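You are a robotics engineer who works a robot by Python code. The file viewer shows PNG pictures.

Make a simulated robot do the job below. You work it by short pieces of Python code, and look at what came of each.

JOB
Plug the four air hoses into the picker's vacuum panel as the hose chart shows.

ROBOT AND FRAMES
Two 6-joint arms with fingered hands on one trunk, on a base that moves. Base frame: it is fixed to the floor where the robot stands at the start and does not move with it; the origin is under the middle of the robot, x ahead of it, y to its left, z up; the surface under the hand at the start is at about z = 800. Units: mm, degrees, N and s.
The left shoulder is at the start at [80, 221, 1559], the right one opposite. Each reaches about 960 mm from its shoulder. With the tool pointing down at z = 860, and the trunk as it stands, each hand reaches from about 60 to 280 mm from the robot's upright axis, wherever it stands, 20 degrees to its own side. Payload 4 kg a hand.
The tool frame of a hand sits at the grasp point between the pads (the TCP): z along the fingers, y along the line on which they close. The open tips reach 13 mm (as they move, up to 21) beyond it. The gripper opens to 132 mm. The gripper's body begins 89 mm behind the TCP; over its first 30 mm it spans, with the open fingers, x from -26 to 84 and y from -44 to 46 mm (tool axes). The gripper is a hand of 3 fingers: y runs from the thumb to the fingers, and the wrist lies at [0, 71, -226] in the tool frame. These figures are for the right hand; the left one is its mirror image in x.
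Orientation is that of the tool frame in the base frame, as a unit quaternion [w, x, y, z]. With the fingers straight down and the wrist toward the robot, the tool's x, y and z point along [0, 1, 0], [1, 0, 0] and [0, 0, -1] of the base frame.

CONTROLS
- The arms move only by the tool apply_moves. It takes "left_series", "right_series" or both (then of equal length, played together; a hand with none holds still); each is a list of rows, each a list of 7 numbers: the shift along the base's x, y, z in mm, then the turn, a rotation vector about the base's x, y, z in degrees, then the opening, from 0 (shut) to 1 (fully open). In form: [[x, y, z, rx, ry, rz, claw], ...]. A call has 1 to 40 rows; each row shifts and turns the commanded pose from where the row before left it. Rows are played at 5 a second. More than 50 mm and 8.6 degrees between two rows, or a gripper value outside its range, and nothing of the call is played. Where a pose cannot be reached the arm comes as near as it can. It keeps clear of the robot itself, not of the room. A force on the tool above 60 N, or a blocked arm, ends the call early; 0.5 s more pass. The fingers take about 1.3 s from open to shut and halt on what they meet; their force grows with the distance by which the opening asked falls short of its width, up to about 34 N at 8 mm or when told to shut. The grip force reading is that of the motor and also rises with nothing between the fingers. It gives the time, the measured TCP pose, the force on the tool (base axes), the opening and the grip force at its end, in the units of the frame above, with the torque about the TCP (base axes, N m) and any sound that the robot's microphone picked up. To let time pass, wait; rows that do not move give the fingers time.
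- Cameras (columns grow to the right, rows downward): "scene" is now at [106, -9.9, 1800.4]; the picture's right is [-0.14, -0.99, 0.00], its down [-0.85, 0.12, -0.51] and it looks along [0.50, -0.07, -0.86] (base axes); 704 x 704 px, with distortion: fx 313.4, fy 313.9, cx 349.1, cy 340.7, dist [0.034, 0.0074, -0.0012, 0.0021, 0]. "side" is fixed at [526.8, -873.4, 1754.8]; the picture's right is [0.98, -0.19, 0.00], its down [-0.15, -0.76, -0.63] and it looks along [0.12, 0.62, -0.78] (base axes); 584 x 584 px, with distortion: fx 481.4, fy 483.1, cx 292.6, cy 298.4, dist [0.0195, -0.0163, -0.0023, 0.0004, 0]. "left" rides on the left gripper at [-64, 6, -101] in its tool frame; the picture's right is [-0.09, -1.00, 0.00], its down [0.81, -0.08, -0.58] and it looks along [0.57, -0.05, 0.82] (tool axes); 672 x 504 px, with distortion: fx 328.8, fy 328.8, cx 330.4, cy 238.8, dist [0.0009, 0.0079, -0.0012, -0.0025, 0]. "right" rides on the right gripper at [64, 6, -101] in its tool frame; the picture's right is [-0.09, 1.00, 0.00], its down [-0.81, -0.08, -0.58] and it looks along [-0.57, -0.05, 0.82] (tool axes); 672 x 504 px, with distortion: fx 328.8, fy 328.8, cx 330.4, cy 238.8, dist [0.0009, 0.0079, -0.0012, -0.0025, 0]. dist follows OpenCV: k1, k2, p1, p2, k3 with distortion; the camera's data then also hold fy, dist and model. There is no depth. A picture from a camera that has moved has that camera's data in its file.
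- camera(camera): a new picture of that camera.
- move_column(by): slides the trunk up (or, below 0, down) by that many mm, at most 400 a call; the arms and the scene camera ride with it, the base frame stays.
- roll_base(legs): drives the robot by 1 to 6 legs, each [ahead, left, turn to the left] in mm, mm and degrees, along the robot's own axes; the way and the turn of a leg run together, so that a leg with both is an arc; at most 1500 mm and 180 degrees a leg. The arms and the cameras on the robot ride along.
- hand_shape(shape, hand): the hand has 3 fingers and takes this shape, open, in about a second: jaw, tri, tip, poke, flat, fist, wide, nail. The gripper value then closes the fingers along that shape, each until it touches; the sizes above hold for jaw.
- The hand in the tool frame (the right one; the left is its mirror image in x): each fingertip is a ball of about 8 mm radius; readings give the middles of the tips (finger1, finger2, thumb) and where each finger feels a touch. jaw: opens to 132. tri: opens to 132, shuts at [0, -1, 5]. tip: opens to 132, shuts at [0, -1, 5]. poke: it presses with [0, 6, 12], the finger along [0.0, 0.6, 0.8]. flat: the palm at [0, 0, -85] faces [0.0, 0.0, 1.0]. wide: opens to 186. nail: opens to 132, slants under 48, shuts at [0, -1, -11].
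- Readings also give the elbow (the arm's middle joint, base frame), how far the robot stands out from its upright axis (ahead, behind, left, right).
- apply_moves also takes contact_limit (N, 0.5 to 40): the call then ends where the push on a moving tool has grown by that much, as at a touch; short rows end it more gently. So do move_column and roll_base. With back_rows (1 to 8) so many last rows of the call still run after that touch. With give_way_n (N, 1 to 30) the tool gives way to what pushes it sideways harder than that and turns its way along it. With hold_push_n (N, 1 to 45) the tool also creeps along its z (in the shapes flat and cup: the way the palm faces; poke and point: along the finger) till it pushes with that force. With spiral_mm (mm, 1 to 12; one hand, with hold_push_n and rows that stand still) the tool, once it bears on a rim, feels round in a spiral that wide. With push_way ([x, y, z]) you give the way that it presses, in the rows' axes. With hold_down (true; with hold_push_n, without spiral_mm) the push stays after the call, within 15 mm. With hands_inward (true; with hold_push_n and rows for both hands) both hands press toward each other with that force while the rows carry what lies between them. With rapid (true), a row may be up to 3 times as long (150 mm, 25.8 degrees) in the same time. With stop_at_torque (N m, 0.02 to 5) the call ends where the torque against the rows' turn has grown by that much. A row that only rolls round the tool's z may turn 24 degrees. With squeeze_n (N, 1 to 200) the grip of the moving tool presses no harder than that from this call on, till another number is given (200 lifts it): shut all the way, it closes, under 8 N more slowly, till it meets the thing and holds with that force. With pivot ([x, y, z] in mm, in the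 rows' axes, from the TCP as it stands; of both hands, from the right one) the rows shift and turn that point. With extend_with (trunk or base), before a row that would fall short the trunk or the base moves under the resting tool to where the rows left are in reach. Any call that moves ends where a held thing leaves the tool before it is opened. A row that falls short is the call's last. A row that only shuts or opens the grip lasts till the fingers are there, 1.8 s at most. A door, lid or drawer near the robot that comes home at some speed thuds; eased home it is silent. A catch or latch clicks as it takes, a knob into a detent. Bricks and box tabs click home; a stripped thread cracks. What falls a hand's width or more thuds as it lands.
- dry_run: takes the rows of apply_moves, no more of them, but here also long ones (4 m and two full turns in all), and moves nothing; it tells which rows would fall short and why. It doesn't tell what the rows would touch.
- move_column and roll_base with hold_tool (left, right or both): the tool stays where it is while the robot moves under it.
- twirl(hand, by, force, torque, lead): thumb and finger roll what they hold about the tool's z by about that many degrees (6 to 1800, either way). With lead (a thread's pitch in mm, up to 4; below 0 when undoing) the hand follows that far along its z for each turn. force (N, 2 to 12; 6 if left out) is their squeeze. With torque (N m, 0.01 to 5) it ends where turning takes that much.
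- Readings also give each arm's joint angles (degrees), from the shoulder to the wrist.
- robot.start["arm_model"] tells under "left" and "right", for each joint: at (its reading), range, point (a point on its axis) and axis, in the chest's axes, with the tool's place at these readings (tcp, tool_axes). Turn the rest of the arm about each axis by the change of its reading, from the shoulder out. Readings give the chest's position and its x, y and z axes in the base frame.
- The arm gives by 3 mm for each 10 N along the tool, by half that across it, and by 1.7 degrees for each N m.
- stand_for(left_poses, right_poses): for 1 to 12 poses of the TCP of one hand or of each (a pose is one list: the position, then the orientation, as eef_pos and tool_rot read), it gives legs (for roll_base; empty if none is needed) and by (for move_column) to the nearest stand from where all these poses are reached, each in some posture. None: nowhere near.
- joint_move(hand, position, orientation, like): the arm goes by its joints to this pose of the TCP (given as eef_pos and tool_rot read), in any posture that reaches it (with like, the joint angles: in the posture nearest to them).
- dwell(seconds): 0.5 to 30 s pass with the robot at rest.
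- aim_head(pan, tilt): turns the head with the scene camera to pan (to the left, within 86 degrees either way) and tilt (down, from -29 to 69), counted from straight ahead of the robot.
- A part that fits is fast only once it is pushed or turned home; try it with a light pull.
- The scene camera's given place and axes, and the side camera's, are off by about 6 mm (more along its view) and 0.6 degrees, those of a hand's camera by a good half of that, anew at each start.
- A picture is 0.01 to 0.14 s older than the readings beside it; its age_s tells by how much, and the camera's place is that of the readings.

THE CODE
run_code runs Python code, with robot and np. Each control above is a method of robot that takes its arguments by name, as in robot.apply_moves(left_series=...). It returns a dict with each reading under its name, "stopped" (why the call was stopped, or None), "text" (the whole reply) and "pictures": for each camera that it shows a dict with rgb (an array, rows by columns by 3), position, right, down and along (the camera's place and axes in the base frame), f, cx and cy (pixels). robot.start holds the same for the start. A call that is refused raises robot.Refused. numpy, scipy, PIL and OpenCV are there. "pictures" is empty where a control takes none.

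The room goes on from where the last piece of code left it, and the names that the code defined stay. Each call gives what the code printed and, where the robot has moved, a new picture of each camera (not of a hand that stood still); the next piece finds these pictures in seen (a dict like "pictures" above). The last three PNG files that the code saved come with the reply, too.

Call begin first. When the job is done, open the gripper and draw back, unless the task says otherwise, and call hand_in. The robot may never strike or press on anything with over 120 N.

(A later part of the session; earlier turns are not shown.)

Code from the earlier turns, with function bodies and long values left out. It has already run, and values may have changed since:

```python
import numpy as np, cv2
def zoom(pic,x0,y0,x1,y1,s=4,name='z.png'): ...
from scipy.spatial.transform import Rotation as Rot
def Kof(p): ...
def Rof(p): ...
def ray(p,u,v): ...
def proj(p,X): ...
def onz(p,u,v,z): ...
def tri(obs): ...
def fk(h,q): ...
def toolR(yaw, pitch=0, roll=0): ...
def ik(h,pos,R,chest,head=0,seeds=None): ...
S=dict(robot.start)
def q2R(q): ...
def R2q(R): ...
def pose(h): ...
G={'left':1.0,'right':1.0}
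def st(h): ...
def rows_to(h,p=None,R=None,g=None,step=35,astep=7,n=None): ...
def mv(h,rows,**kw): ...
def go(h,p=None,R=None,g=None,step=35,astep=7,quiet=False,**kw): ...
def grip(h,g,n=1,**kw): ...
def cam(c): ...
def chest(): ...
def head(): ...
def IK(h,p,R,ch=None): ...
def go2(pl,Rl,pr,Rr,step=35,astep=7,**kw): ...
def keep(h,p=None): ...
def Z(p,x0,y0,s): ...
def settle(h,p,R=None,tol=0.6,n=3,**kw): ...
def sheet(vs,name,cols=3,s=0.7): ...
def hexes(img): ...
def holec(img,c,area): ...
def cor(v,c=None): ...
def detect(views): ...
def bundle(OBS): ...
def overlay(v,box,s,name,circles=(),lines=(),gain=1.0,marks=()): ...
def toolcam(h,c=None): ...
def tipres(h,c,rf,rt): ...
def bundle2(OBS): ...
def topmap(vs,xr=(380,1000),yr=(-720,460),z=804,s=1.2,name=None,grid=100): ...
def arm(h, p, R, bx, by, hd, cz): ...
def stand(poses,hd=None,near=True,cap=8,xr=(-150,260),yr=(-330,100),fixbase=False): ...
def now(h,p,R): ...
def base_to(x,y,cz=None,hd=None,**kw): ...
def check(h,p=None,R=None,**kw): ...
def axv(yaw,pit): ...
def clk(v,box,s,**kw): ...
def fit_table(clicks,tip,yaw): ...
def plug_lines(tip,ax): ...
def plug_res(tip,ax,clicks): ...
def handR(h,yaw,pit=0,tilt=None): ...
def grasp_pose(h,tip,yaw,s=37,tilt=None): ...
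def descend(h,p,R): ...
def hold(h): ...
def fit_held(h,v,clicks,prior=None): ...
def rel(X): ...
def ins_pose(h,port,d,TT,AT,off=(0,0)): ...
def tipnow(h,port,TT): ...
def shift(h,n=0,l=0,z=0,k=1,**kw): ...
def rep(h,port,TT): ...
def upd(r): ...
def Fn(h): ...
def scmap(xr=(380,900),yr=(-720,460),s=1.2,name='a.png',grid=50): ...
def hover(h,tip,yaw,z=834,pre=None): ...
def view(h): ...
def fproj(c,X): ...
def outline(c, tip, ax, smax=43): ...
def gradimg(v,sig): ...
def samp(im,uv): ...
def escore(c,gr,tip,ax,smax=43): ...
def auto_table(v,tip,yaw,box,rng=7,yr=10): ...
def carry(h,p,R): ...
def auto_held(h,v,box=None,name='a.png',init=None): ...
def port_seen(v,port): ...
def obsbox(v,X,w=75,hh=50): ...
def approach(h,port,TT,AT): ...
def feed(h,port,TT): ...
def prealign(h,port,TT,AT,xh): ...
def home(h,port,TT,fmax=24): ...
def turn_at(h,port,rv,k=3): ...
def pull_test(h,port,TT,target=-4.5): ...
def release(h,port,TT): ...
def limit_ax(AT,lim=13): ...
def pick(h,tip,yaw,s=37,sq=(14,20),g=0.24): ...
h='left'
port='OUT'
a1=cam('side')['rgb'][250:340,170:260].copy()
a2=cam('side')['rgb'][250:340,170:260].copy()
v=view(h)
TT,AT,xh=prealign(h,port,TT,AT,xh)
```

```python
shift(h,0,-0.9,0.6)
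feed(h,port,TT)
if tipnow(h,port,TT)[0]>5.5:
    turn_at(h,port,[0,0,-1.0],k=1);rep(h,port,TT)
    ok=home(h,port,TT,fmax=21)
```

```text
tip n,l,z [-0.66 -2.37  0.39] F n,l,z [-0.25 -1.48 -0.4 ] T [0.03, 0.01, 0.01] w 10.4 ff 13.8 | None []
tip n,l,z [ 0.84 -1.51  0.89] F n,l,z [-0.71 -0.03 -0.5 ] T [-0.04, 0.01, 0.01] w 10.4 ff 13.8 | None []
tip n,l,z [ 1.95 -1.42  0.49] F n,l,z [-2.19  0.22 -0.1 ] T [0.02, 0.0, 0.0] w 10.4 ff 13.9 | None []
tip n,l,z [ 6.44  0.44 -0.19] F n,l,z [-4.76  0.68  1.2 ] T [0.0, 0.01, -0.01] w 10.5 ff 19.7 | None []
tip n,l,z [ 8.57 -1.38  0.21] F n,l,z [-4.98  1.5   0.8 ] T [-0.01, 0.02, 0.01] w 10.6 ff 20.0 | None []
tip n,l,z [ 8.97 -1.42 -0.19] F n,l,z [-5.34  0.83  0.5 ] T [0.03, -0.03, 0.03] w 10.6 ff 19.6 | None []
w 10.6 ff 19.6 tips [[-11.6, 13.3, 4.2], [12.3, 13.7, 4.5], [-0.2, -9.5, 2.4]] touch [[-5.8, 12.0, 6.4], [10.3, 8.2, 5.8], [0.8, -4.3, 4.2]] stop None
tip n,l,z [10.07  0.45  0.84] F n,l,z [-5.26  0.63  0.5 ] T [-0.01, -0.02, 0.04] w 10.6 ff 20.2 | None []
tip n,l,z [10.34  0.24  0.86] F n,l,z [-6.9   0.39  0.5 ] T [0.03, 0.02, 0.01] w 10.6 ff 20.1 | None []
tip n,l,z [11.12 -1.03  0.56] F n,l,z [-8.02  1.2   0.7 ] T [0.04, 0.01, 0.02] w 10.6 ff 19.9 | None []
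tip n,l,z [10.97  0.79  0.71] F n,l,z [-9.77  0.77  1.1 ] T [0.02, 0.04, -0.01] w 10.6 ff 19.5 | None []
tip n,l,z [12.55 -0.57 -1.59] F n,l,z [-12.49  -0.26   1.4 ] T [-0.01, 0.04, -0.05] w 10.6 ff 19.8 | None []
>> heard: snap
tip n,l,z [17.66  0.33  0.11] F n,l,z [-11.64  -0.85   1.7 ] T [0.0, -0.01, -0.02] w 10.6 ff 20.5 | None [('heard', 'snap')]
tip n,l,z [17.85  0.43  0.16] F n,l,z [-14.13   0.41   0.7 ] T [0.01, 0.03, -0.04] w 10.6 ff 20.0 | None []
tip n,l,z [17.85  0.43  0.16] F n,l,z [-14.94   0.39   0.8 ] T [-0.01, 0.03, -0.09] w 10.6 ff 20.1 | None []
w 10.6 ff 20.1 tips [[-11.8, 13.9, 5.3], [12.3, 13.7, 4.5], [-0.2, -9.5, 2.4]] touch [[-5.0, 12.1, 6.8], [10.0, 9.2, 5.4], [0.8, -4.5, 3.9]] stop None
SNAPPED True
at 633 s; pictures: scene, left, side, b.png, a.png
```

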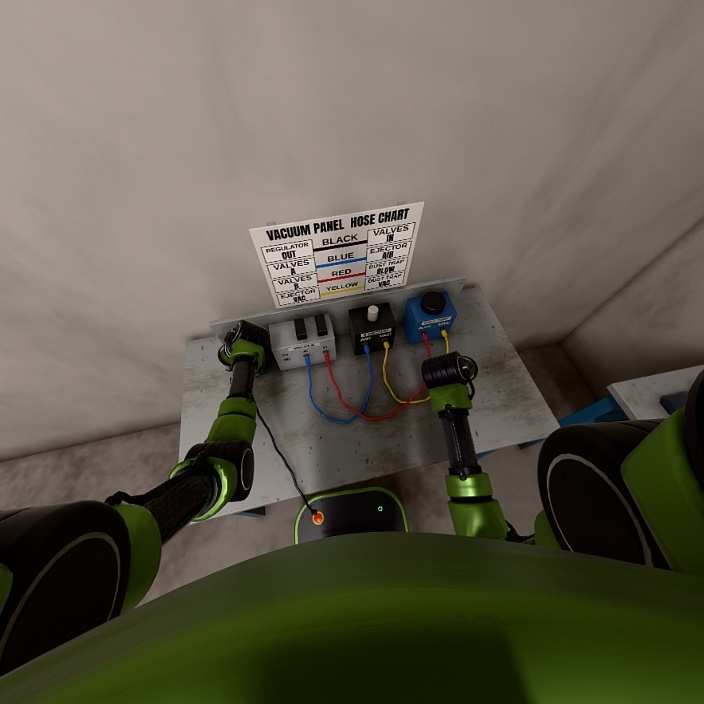

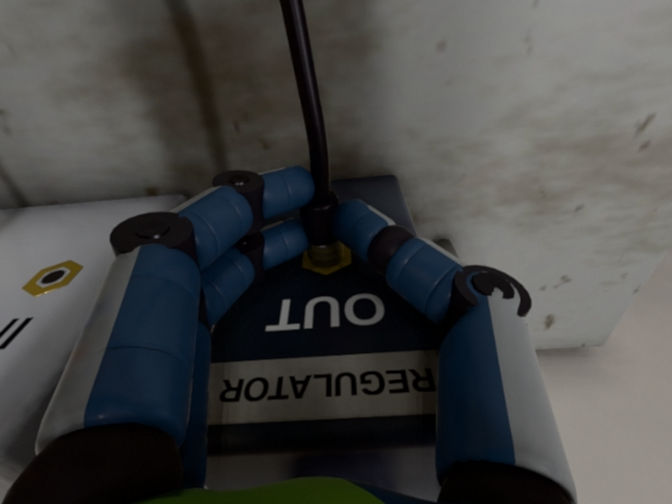

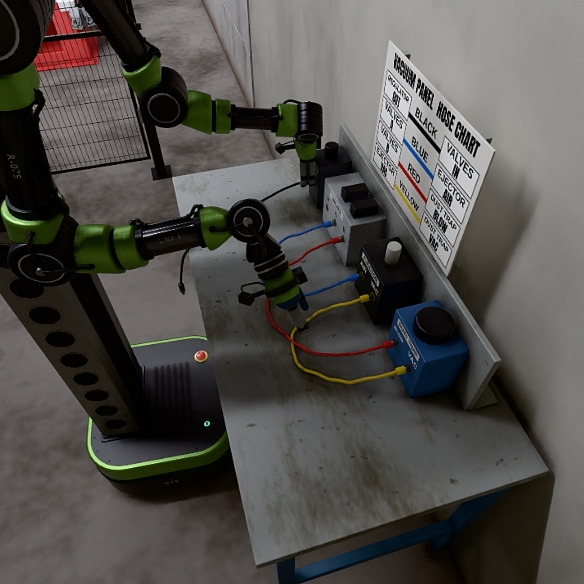

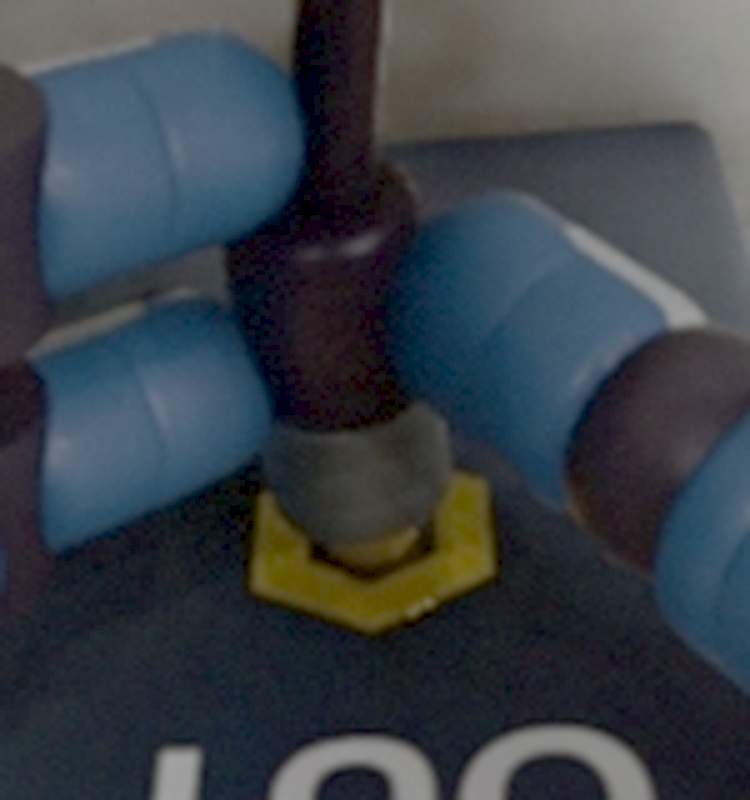

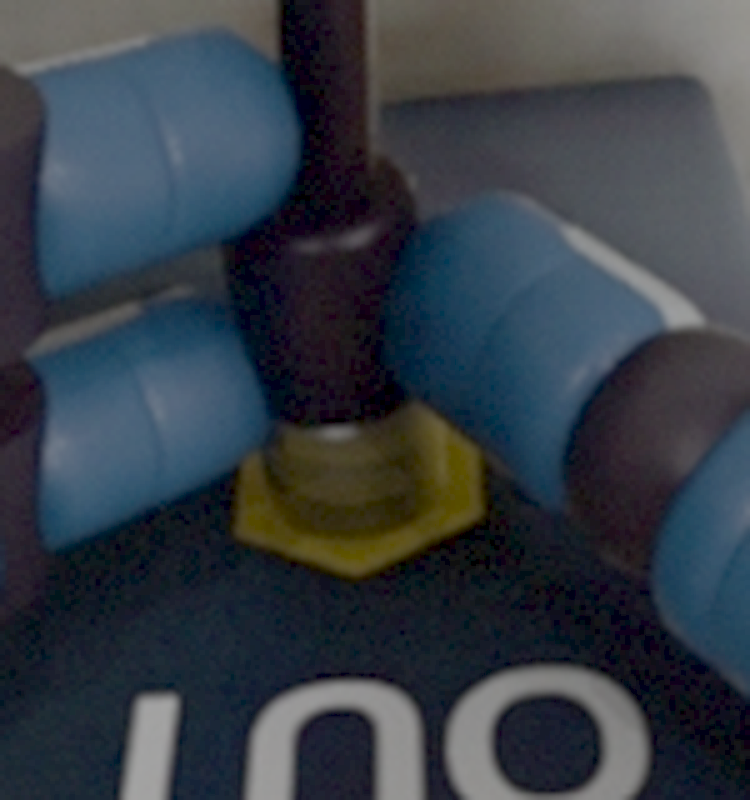

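```python
print(h,port,TT)
pull_test(h,port,TT)
release(h,port,TT)
print(pose('left'),pose('right'))
```

```text
left OUT [37.19 -4.61  7.81]
tip n,l,z [17.41  0.55  0.46] F n,l,z [-4.77  0.58  0.5 ] T [-0.02, -0.01, -0.01] w 10.5 ff 20.0 | None []
tip n,l,z [15.24  0.65  0.58] F n,l,z [ 2.75  1.33 -2.9 ] T [0.04, -0.02, 0.02] w 10.5 ff 20.5 | None []
tip n,l,z [15.49  0.02  1.76] F n,l,z [ 5.59  0.65 -3.1 ] T [0.02, -0.03, 0.02] w 10.5 ff 20.2 | None []
tip n,l,z [16.39 -0.68  0.64] F n,l,z [-0.79  2.19 -0.1 ] T [0.0, -0.02, 0.06] w 10.1 ff 20.1 | None []
left pos [784.4 259.6 882.5] yaw -5.7 z [ 0.05 -0.   -1.  ] F [0.5, 0.0, 0.8] T [0.02, 0.02, 0.03] w 29.7 ff 0.1 q [-2.9, 13.7, 0.0, 68.6, -40.7, -80.0, -85.6] stop None
left pos [734.7 256.1 914.2] yaw -5.7 z [ 0.04 -0.   -1.  ] F [0.3, -0.6, -0.7] T [0.0, 0.01, -0.01] w 29.6 ff 0.1 q [-3.8, 4.4, 0.0, 86.1, -40.1, -86.8, -90.3] stop None
(array([734.7, 256.1, 914.2]), array([[ 0.99, -0.1 ,  0.04],
       [-0.1 , -1.  , -0.  ],
       [ 0.04, -0.  , -1.  ]])) (array([ 658.7, -306. ,  984.5]), array([[-0.94, -0.08,  0.34],
       [-0.08,  1.  ,  0.03],
       [-0.34,  0.  , -0.94]]))
at 644 s; pictures: scene, left, side, b.png
```

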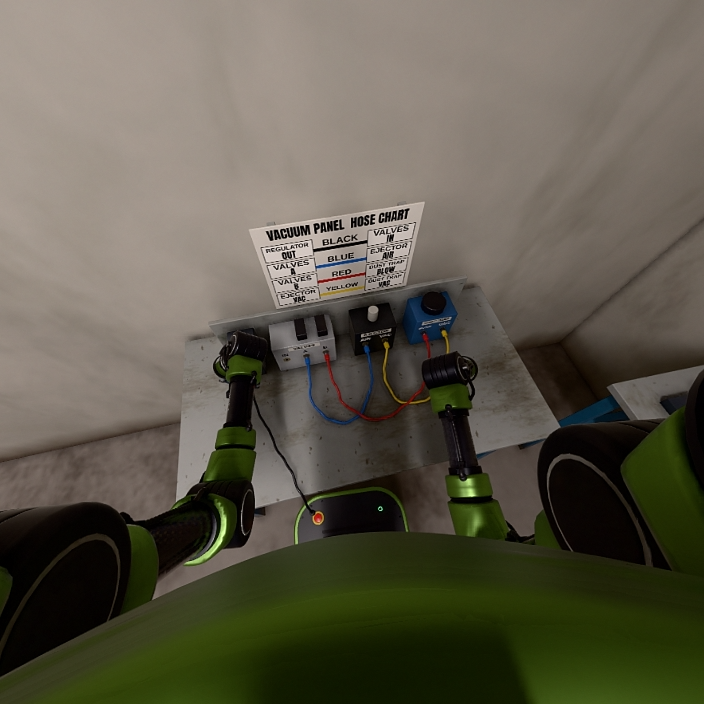

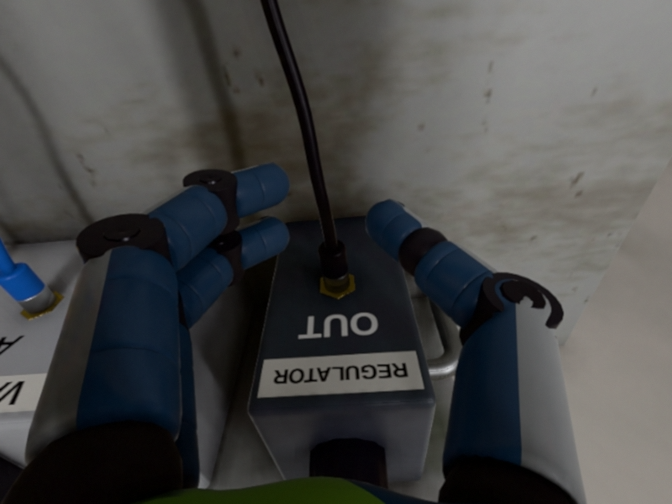

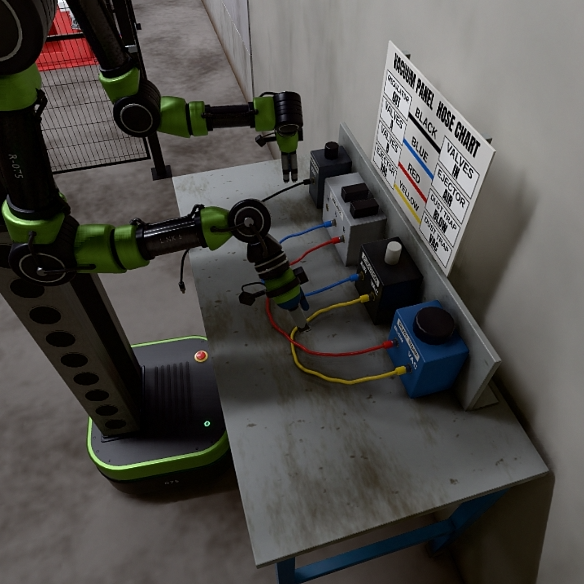

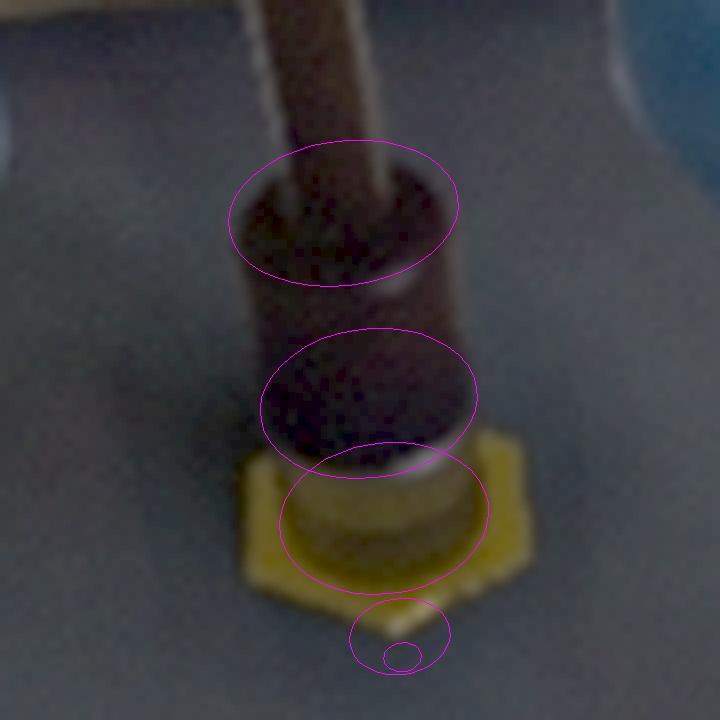

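```python
import inspect
go('left',(680,330,990),toolR(5,20))
```

```text
left pos [680.  330.4 989.6] yaw 5.0 z [ 0.35  0.03 -0.94] F [-0.8, 0.2, 0.1] T [0.03, -0.03, -0.01] w 29.6 ff 0.0 q [7.8, -11.8, 0.0, 113.0, -39.3, -81.1, -86.5] stop None
at 645 s; pictures: scene, left, side
```

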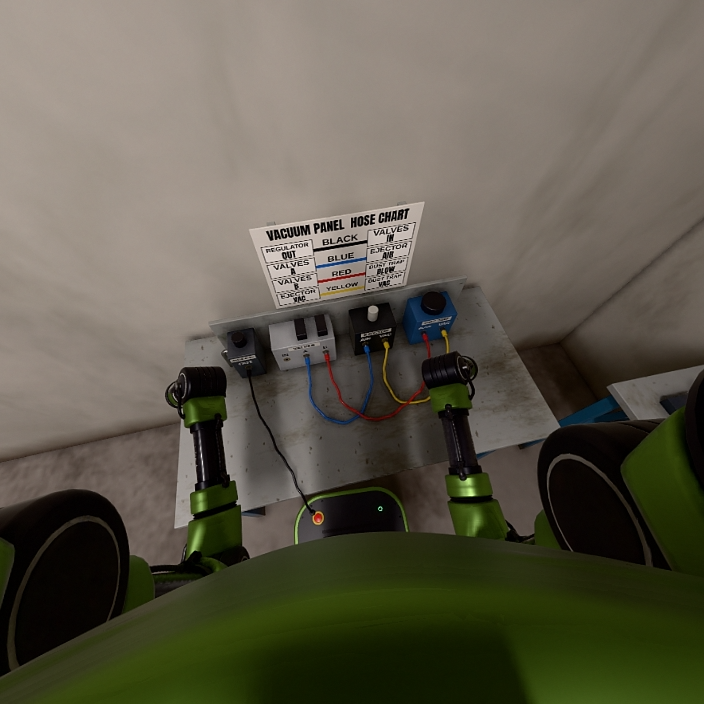

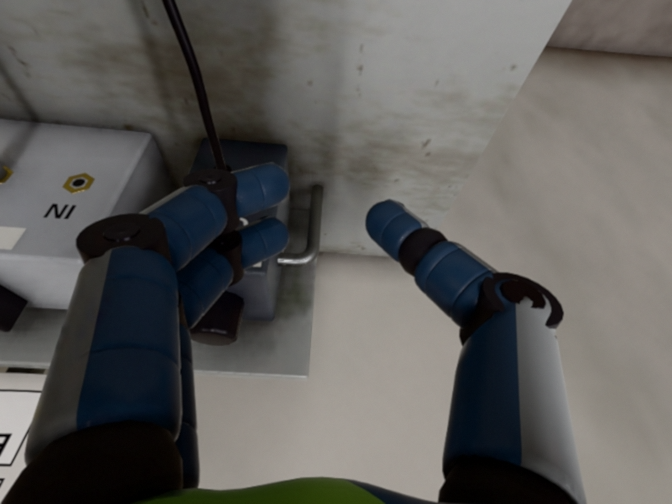

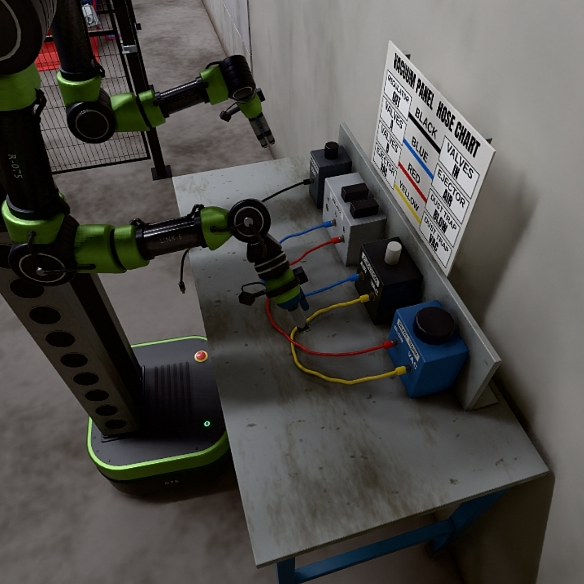

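```python
sc=cam('scene');sd=cam('side')
zoom(sc,230,360,350,540,5,'a.png');zoom(sd,150,170,330,310,5,'b.png')
scmap((350,850),(-100,400),2,name='c.png')
print(S['text'])
```

```text
taken
at 645 s; pictures: a.png, b.png, c.png
```

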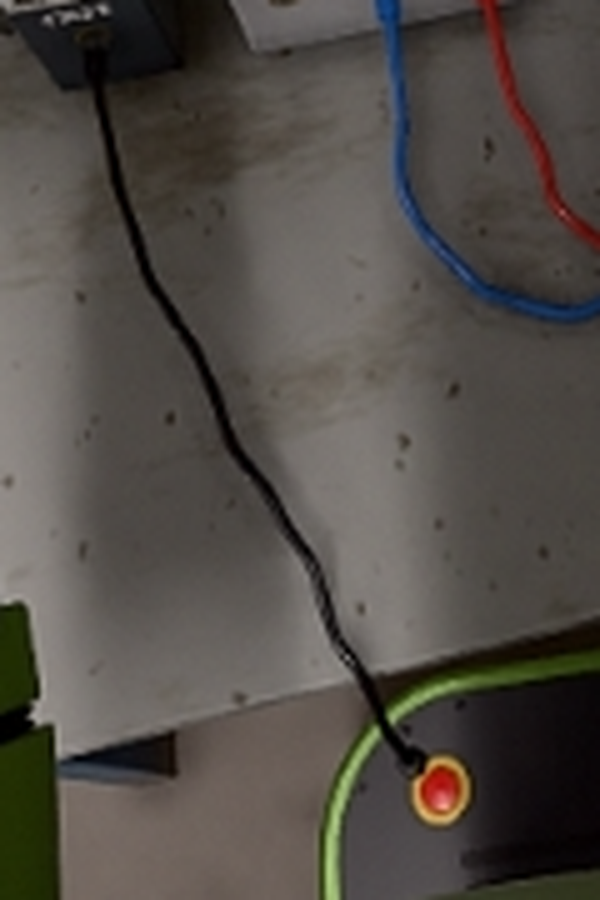

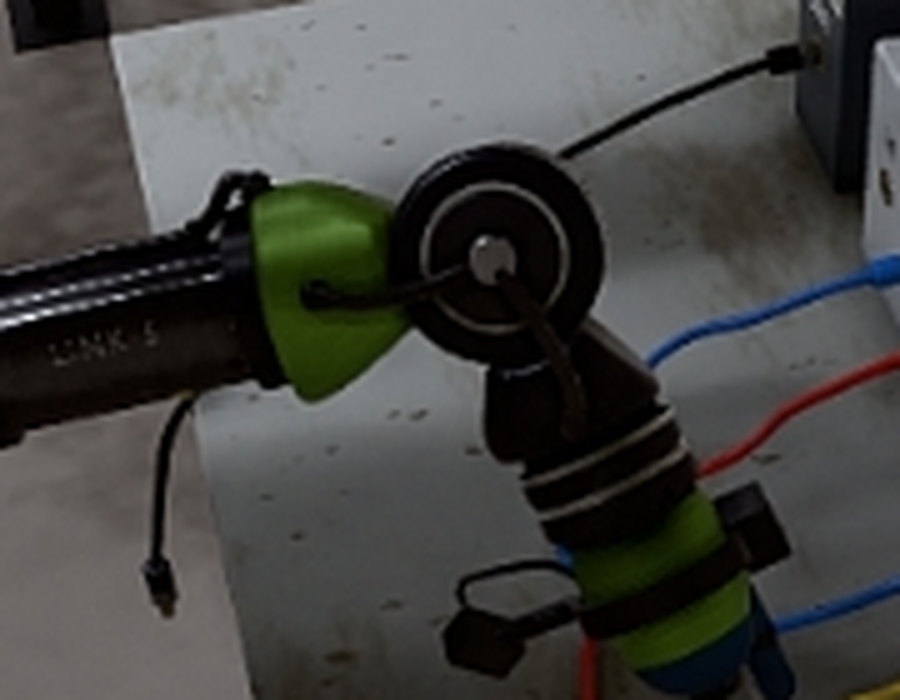

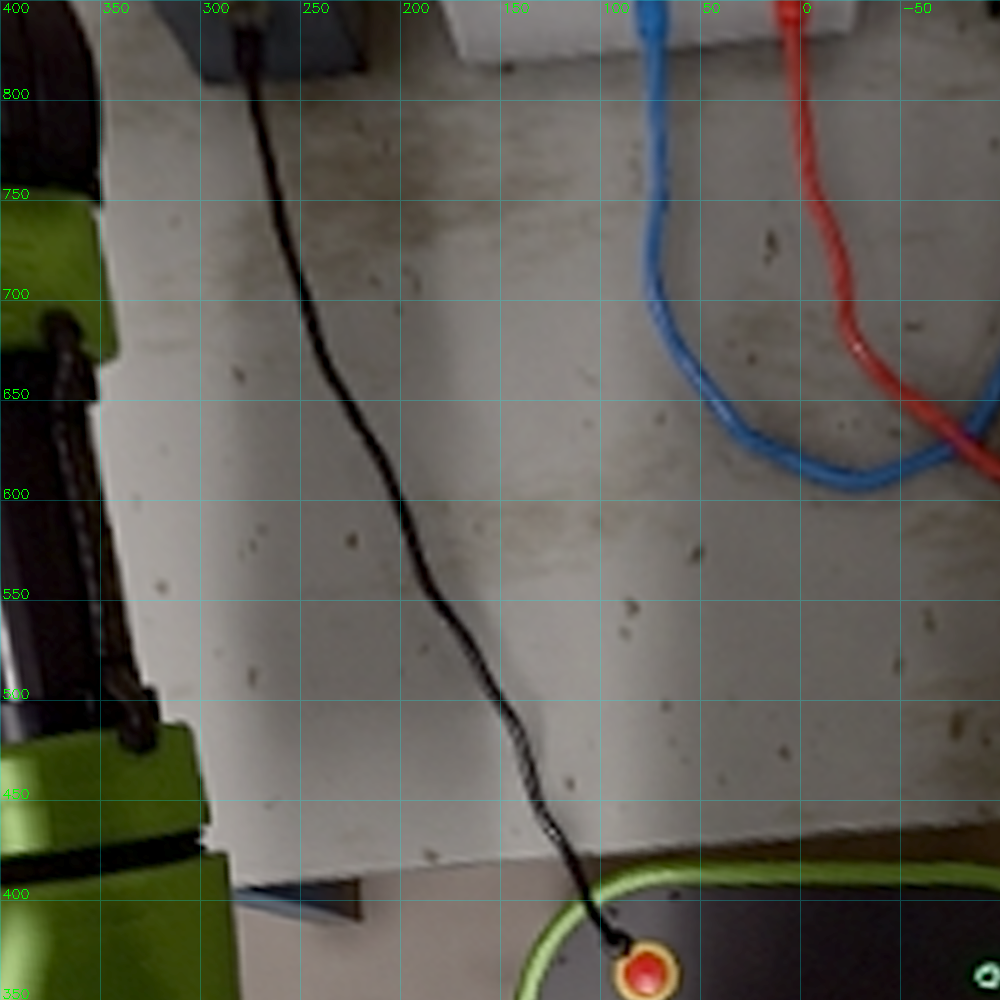

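```python
c=dict(sc);c['position']=c['position']+np.array([-1,16,0])
print(tri([(c,312.4,512.4),(sd,181.4,285.4)]))
print(tri([(c,312.4,512.4),(sd,183.6,292.6)]))
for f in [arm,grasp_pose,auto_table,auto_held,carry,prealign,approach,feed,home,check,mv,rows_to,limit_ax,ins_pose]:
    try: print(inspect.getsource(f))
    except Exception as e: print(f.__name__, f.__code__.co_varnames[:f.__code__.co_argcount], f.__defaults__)
print({k:v for k,v in S.items() if k not in('pictures','text')})
```

```text
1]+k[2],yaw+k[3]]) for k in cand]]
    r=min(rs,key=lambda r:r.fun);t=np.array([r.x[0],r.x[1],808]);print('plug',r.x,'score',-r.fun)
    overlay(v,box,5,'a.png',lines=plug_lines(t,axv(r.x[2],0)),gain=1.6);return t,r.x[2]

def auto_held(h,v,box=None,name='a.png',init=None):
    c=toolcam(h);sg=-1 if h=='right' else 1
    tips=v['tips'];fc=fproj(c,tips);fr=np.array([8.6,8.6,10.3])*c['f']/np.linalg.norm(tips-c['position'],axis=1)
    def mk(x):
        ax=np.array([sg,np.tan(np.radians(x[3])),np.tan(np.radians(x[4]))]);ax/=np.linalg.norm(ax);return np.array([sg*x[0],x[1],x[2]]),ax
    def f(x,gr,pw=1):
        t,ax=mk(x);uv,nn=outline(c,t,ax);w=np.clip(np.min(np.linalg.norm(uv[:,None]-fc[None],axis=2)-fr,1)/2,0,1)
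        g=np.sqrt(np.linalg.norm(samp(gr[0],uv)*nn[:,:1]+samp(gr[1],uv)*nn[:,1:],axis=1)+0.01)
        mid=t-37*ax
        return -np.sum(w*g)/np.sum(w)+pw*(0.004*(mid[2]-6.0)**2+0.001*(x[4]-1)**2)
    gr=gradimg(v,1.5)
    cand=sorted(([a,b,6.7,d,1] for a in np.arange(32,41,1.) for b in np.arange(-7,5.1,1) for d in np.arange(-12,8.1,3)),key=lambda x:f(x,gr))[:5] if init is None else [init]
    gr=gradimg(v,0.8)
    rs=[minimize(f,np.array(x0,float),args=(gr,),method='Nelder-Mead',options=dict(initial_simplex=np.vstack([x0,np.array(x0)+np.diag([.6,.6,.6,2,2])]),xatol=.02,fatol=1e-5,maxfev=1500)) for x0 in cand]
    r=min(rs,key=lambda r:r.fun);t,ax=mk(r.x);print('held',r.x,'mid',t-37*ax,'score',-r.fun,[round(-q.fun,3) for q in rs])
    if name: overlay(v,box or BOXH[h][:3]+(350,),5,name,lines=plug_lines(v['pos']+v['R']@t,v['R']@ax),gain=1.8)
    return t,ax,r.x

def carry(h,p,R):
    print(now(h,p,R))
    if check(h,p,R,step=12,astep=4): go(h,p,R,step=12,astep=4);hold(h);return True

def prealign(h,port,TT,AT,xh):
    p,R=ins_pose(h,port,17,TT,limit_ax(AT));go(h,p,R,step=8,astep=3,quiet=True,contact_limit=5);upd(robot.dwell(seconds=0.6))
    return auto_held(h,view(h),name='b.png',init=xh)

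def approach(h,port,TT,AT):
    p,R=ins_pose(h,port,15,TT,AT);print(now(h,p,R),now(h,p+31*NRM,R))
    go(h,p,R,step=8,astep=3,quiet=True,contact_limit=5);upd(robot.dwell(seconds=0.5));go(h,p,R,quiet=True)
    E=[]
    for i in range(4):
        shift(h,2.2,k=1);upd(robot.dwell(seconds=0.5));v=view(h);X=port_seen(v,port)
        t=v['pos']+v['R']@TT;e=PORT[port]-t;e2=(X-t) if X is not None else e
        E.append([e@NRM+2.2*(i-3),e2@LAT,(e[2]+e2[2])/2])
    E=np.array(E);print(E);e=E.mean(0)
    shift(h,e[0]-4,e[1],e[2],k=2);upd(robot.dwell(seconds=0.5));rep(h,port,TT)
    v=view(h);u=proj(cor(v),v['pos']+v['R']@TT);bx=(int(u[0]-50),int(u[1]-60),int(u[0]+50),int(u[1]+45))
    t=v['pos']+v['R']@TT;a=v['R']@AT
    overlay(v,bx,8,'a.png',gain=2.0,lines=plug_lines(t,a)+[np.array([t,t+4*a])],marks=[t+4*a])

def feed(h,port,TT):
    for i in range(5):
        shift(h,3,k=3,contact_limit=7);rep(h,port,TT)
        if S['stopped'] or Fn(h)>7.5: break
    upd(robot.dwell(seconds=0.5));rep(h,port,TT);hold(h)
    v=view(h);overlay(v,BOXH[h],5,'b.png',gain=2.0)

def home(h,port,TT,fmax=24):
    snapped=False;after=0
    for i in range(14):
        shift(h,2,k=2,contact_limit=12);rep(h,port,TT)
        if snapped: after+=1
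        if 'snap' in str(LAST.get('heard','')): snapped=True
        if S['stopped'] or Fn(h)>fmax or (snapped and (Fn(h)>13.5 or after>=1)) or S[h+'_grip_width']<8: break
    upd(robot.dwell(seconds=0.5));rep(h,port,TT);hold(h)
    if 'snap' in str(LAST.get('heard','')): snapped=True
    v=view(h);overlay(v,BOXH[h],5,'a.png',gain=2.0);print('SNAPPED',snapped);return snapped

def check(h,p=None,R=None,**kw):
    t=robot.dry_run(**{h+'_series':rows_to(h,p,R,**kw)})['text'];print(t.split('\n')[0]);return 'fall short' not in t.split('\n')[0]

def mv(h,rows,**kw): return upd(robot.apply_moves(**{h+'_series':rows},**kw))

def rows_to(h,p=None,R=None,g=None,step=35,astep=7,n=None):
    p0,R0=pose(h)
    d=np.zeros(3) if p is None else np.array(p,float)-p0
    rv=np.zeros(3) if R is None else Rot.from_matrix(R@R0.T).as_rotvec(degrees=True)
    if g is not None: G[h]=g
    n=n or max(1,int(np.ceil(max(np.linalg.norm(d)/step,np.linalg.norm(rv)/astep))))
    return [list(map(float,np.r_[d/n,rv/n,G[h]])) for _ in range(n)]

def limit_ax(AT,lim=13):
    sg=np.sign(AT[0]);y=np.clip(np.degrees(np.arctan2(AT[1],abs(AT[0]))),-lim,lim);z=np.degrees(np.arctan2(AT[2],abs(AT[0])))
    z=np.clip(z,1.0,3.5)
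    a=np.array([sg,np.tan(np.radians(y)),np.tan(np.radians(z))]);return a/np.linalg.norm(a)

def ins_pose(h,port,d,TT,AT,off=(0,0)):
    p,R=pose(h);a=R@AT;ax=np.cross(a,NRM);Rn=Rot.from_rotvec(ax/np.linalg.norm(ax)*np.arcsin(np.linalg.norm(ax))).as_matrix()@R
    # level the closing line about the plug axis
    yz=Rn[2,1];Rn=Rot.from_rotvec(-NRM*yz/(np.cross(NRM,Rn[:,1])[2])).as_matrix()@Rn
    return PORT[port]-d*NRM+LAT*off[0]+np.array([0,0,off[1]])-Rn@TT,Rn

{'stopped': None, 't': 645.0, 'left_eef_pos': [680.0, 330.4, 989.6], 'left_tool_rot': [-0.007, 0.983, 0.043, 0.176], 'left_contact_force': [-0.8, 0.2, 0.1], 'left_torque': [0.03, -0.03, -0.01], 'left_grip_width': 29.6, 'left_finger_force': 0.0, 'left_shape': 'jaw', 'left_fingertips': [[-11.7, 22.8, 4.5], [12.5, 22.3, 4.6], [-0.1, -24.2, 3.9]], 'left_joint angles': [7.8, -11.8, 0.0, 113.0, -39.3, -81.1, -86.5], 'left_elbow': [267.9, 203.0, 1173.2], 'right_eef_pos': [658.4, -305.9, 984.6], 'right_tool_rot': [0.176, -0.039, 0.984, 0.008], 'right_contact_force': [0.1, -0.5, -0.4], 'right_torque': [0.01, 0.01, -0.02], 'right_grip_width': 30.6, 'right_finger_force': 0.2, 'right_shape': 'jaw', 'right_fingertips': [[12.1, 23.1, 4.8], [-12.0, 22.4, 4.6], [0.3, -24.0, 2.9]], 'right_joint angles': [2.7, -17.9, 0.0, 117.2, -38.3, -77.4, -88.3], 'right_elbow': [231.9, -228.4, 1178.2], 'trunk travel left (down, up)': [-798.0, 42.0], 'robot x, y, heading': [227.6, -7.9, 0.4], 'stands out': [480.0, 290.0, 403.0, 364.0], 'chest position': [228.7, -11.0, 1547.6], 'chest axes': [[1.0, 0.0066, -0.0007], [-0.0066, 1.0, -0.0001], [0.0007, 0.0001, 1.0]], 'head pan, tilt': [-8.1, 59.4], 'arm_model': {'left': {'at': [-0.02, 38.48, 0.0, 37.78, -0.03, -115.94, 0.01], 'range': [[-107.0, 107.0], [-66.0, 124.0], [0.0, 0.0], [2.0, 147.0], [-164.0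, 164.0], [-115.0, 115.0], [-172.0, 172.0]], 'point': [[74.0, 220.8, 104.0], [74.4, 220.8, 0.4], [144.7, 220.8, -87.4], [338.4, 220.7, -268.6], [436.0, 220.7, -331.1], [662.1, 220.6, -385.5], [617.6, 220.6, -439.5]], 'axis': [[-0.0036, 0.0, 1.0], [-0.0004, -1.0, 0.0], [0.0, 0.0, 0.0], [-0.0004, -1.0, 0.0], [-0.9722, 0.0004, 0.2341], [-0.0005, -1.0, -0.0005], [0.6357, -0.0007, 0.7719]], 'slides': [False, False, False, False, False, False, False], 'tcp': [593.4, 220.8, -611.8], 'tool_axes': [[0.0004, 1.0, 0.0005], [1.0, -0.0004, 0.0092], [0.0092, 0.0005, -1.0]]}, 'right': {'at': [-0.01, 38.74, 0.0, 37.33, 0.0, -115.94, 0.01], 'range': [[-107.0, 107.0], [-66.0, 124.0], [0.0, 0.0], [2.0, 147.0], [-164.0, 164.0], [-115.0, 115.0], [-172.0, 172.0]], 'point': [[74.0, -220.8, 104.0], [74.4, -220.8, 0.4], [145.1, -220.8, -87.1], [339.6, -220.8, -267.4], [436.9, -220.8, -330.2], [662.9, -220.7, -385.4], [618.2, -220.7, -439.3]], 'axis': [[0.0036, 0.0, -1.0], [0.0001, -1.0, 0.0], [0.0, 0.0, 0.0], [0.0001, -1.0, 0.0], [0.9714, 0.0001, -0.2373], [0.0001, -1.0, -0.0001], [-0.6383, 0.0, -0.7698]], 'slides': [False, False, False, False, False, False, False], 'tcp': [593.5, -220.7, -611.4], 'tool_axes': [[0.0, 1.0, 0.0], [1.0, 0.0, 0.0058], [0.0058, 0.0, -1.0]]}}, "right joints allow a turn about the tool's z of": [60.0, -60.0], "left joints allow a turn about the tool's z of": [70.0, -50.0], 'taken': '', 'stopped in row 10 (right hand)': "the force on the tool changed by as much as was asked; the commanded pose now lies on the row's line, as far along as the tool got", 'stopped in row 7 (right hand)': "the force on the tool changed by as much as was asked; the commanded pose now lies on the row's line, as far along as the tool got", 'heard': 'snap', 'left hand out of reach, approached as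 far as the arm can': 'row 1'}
at 645 s; pictures: none, as the robot has not moved
```

```python
print(tri([(c,312.4,512.4),(sd,181.4,285.4)]))
print(tri([(c,312.4,512.4),(sd,183.6,292.6)]))
```

```text
(array([382.5 , 103.11, 673.7 ]), array([1.02, 1.02]))
(array([383.49, 106.48, 636.89]), array([1.86, 1.86]))
at 645 s; pictures: none, as the robot has not moved
```

```python
P=[('left',(452,130,815),toolR(25,0)),('left',(452,130,860),toolR(25,0)),('left',(490,110,1020),toolR(45,0)),('left',(520,50,1020),toolR(90,0)),('left',(520,60,815),toolR(90,0))]
x,y,cz=stand(P,xr=(-100,240),yr=(-330,0))
for yaw in (25,45,70,90):
    x,y,cz=stand([('left',(452,130,815),toolR(25,0)),('left',(520,50,1020),toolR(yaw,0)),('left',(520,60,815),toolR(yaw,0))],xr=(-100,240),yr=(-330,0))
scmap((380,900),(-450,400),1.2)
```

```text
code25:13: RuntimeWarning: invalid value encountered in arccos
  q5=np.degrees(np.arccos(np.sin(f)*(np.cos(az)*a6[0]+np.sin(az)*a6[1])-np.cos(f)*a6[2]))
stand -20.0 -180.0 0.4 1250.0 margin nan [[-14.0, 3.0, 12.0, 110.0, 128.0], [-17.0, 3.0, 15.0, 113.0, 132.0], [-37.0, 2.0, 39.0, 108.0, 152.0], [nan, 1.0, 44.0, 96.0, nan], [-39.0, 2.0, 28.0, 86.0, 154.0]]
stand 230.0 -290.0 0.4 1580.0 margin 8.2 [[31.0, 37.0, -18.0, 84.0, 65.0], [8.0, 12.0, -20.0, 122.0, 107.0], [29.0, 14.0, -13.0, 81.0, 79.0]]
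stand 240.0 -330.0 0.4 1580.0 margin 1.5 [[30.0, 46.0, -15.0, 82.0, 59.0], [1.0, 23.0, -16.0, 118.0, 114.0], [28.0, 25.0, -9.0, 77.0, 85.0]]
stand 0.0 -20.0 0.4 1250.0 margin nan [[-26.0, -19.0, 12.0, 109.0, 141.0], [nan, -19.0, 44.0, 95.0, nan], [-38.0, -18.0, 28.0, 86.0, 153.0]]
stand -20.0 -180.0 0.4 1250.0 margin nan [[-14.0, 3.0, 12.0, 110.0, 128.0], [nan, 1.0, 44.0, 96.0, nan], [-39.0, 2.0, 28.0, 86.0, 154.0]]
at 645 s; pictures: a.png
```

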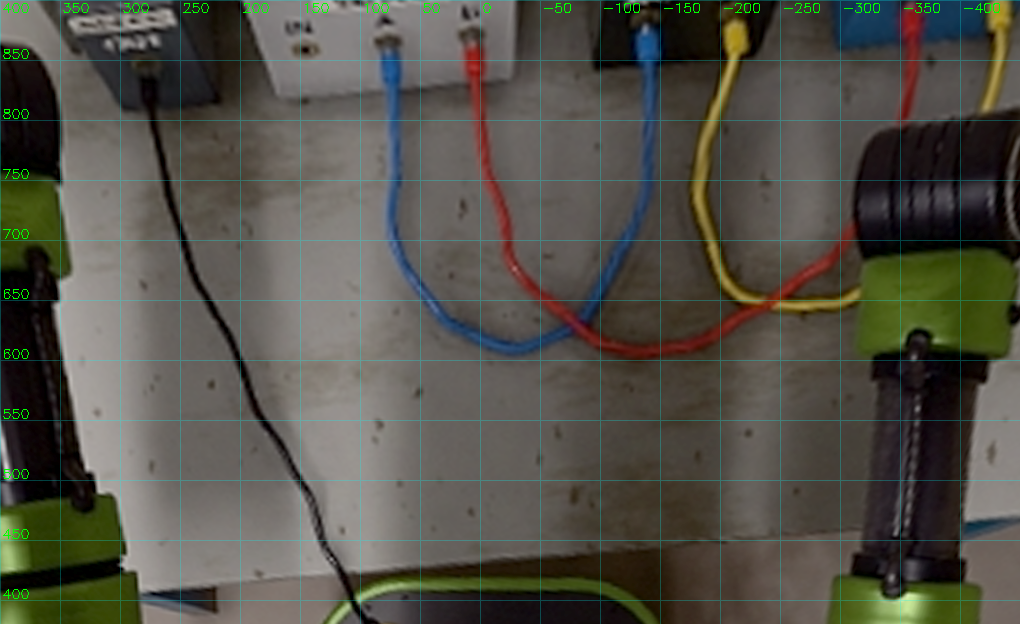

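```python
_arm=arm
def arm(h,p,R,bx,by,hd,cz):
    with np.errstate(invalid='ignore'):
        r=_arm(h,p,R,bx,by,hd,cz)
    return (np.nan_to_num(r[0],nan=-99),)+tuple(r[1:])
def leanR(yaw,lean): return Rot.from_euler('y',-lean,degrees=True).as_matrix()@toolR(yaw,0)
for ln in (15,25,35):
  P=[('left',(452,130,815),toolR(25,0)),('left',(455,128,860),leanR(30,5)),('left',(490,110,1010),leanR(60,ln)),('left',(520,50,1010),leanR(90,ln)),('left',(520,55,900),leanR(90,ln*0.6)),('left',(520,60,817),leanR(90,5))]
  x,y,cz=stand(P,xr=(-100,240),yr=(-330,0))
  x,y,cz=stand(P,xr=(-100,140),yr=(-130,0))
```

```text
stand 240.0 -330.0 0.4 1580.0 margin -6.3 [[30.0, 46.0, -15.0, 82.0, 59.0], [32.0, 48.0, -19.0, 94.0, 64.0], [15.0, 46.0, -20.0, 121.0, 100.0], [-6.0, 36.0, -18.0, 120.0, 121.0], [6.0, 34.0, -13.0, 97.0, 109.0], [16.0, 33.0, -6.0, 76.0, 99.0]]
stand 20.0 -70.0 0.4 1580.0 margin -9.9 [[17.0, -13.0, 9.0, 56.0, 92.0], [16.0, -13.0, 3.0, 72.0, 99.0], [-10.0, -11.0, 3.0, 99.0, 125.0], [-10.0, -14.0, 10.0, 91.0, 125.0], [5.0, -12.0, 16.0, 65.0, 110.0], [-1.0, -11.0, 32.0, 21.0, 87.0]]
stand 240.0 -80.0 0.4 1580.0 margin 4.0 [[19.0, -25.0, -23.0, 88.0, 96.0], [14.0, -26.0, -28.0, 100.0, 101.0], [4.0, -27.0, -37.0, 130.0, 111.0], [4.0, -28.0, -29.0, 127.0, 111.0], [10.0, -22.0, -22.0, 104.0, 105.0], [13.0, -18.0, -12.0, 81.0, 102.0]]
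stand 140.0 -60.0 0.4 1580.0 margin -1.1 [[18.0, -20.0, -9.0, 77.0, 97.0], [12.0, -21.0, -14.0, 90.0, 103.0], [-1.0, -21.0, -20.0, 121.0, 116.0], [-1.0, -23.0, -13.0, 116.0, 116.0], [7.0, -19.0, -7.0, 92.0, 108.0], [13.0, -16.0, 4.0, 64.0, 102.0]]
stand 230.0 -30.0 0.4 1580.0 margin 8.2 [[13.0, -36.0, -19.0, 85.0, 102.0], [8.0, -37.0, -23.0, 97.0, 107.0], [8.0, -48.0, -36.0, 128.0, 107.0], [15.0, -45.0, -28.0, 125.0, 100.0], [17.0, -35.0, -20.0, 103.0, 98.0], [14.0, -27.0, -8.0, 77.0, 101.0]]
stand 140.0 -40.0 0.4 1580.0 margin 8.6 [[16.0, -24.0, -8.0, 76.0, 99.0], [10.0, -25.0, -13.0, 89.0, 105.0], [9.0, -29.0, -25.0, 122.0, 106.0], [11.0, -30.0, -18.0, 118.0, 104.0], [13.0, -24.0, -9.0, 94.0, 102.0], [14.0, -19.0, 5.0, 63.0, 101.0]]
at 645 s; pictures: none, as the robot has not moved
```

```python
base_to(130,-40,1578)
h='left'
G[h]=0.3
if check(h,(500,200,900),leanR(20,15)): go(h,(500,200,900),leanR(20,15))
if check(h,(455,132,850),leanR(25,2)): go(h,(455,132,850),leanR(25,2))
upd(robot.dwell(seconds=0.6))
v=view(h)
topmap([cor(v)],(380,560),(40,220),z=804,s=4,name='a.png',grid=20)
```

```text
base [129.0, -42.8, 0.3] [134.7, -43.1, 1572.8] None
every row is in reach
left pos [498.2 199.5 901.2] yaw 20.8 z [ 0.26 -0.   -0.97] F [0.1, -0.3, -0.5] T [-0.01, 0.01, 0.03] w 39.2 ff 0.0 q [-10.5, -17.5, 0.0, 100.6, -36.3, -91.3, -52.9] stop None
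every row is in reach
left pos [452.9 131.9 849.9] yaw 25.0 z [ 0.04  0.   -1.  ] F [-0.4, -0.4, -0.8] T [0.03, 0.0, 0.01] w 39.2 ff 0.0 q [-23.4, -11.0, 0.0, 86.7, -27.3, -104.2, -41.4] stop None
at 653 s; pictures: scene, right, left, side, a.png
```

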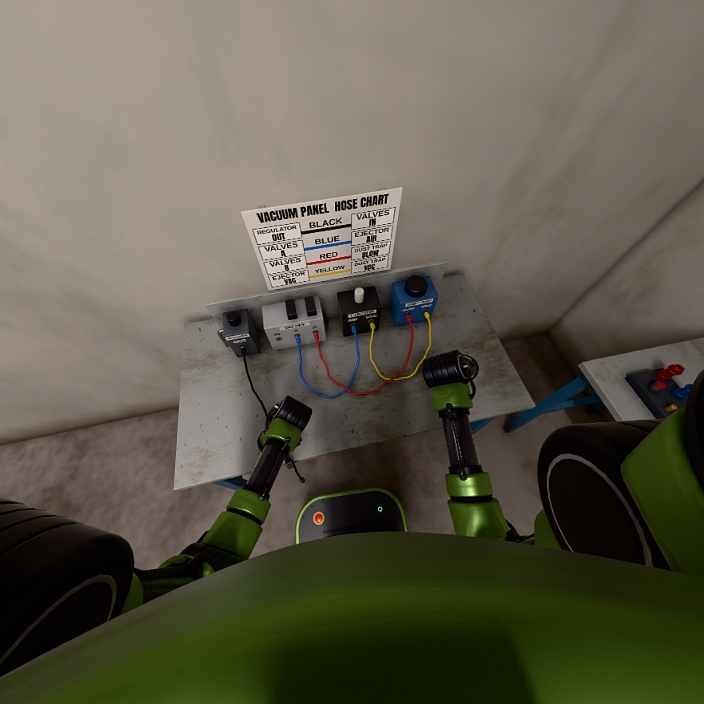

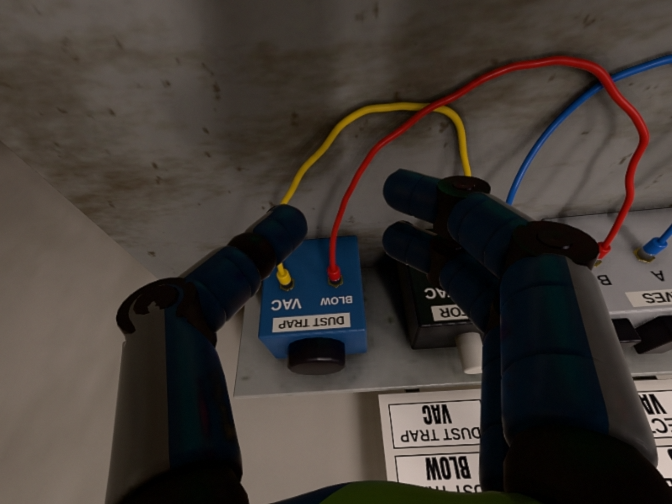

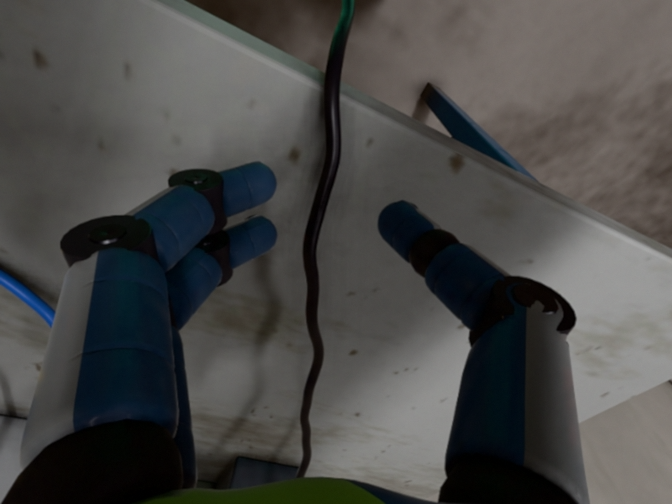

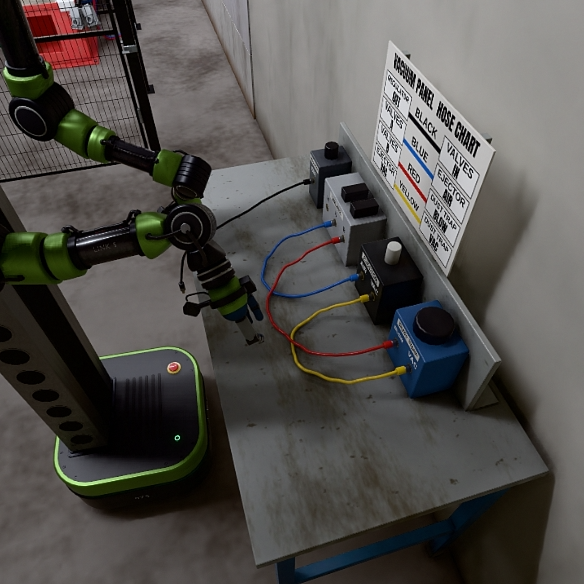

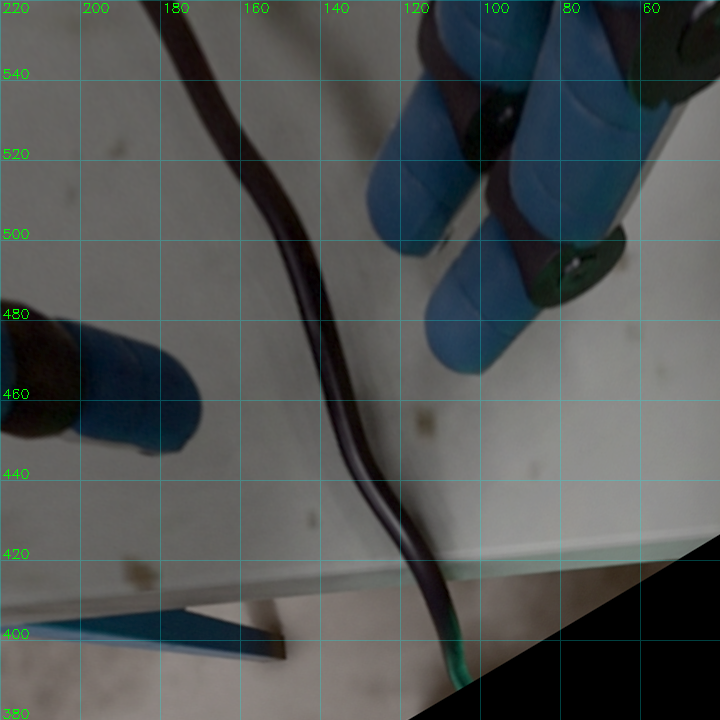

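```python
v1=v
go(h,(465,108,850),leanR(25,2),quiet=True);upd(robot.dwell(seconds=0.6));v2=view(h)
def darkline(v,xs,z,y0):
    out=[]
    for x in xs:
        ys=np.arange(y0(x)-14,y0(x)+14,0.25);P=np.c_[np.full(len(ys),x),ys,np.full(len(ys),z)]
        uv=np.array([proj(cor(v),p) for p in P]);g=v['rgb'].astype(float)
        val=np.array([g[int(round(b)),int(round(a))].sum() if 0<=b<503 and 0<=a<671 else 999 for a,b in uv])
        m=val<(val.min()+np.percentile(val,80))/2
        out.append((ys[m].min()+ys[m].max())/2)
    return np.array(out)
xs=[425,435,445,455]
for z in (804,808,812,816,820):
    f=lambda x:np.interp(x,[400,420,440,460,480],[106,117,130,137,142])
    print(z,darkline(v1,xs,z,f),darkline(v2,xs,z,f))
topmap([cor(v2)],(380,560),(40,220),z=804,s=4,name='a.png',grid=20)
```

```text
804 [115.62 121.25 127.62 130.75] [116.   122.62 131.38 135.38]
808 [115.75 121.25 127.62 130.38] [115.38 122.12 130.62 134.5 ]
812 [115.62 121.38 127.25 130.25] [114.5  121.25 129.38 133.38]
816 [115.75 121.75 126.75 130.12] [113.75 122.88 128.5  138.  ]
820 [115.75 122.25 126.38 130.5 ] [113.   122.   127.25 138.38]
at 654 s; pictures: scene, left, side, a.png
```

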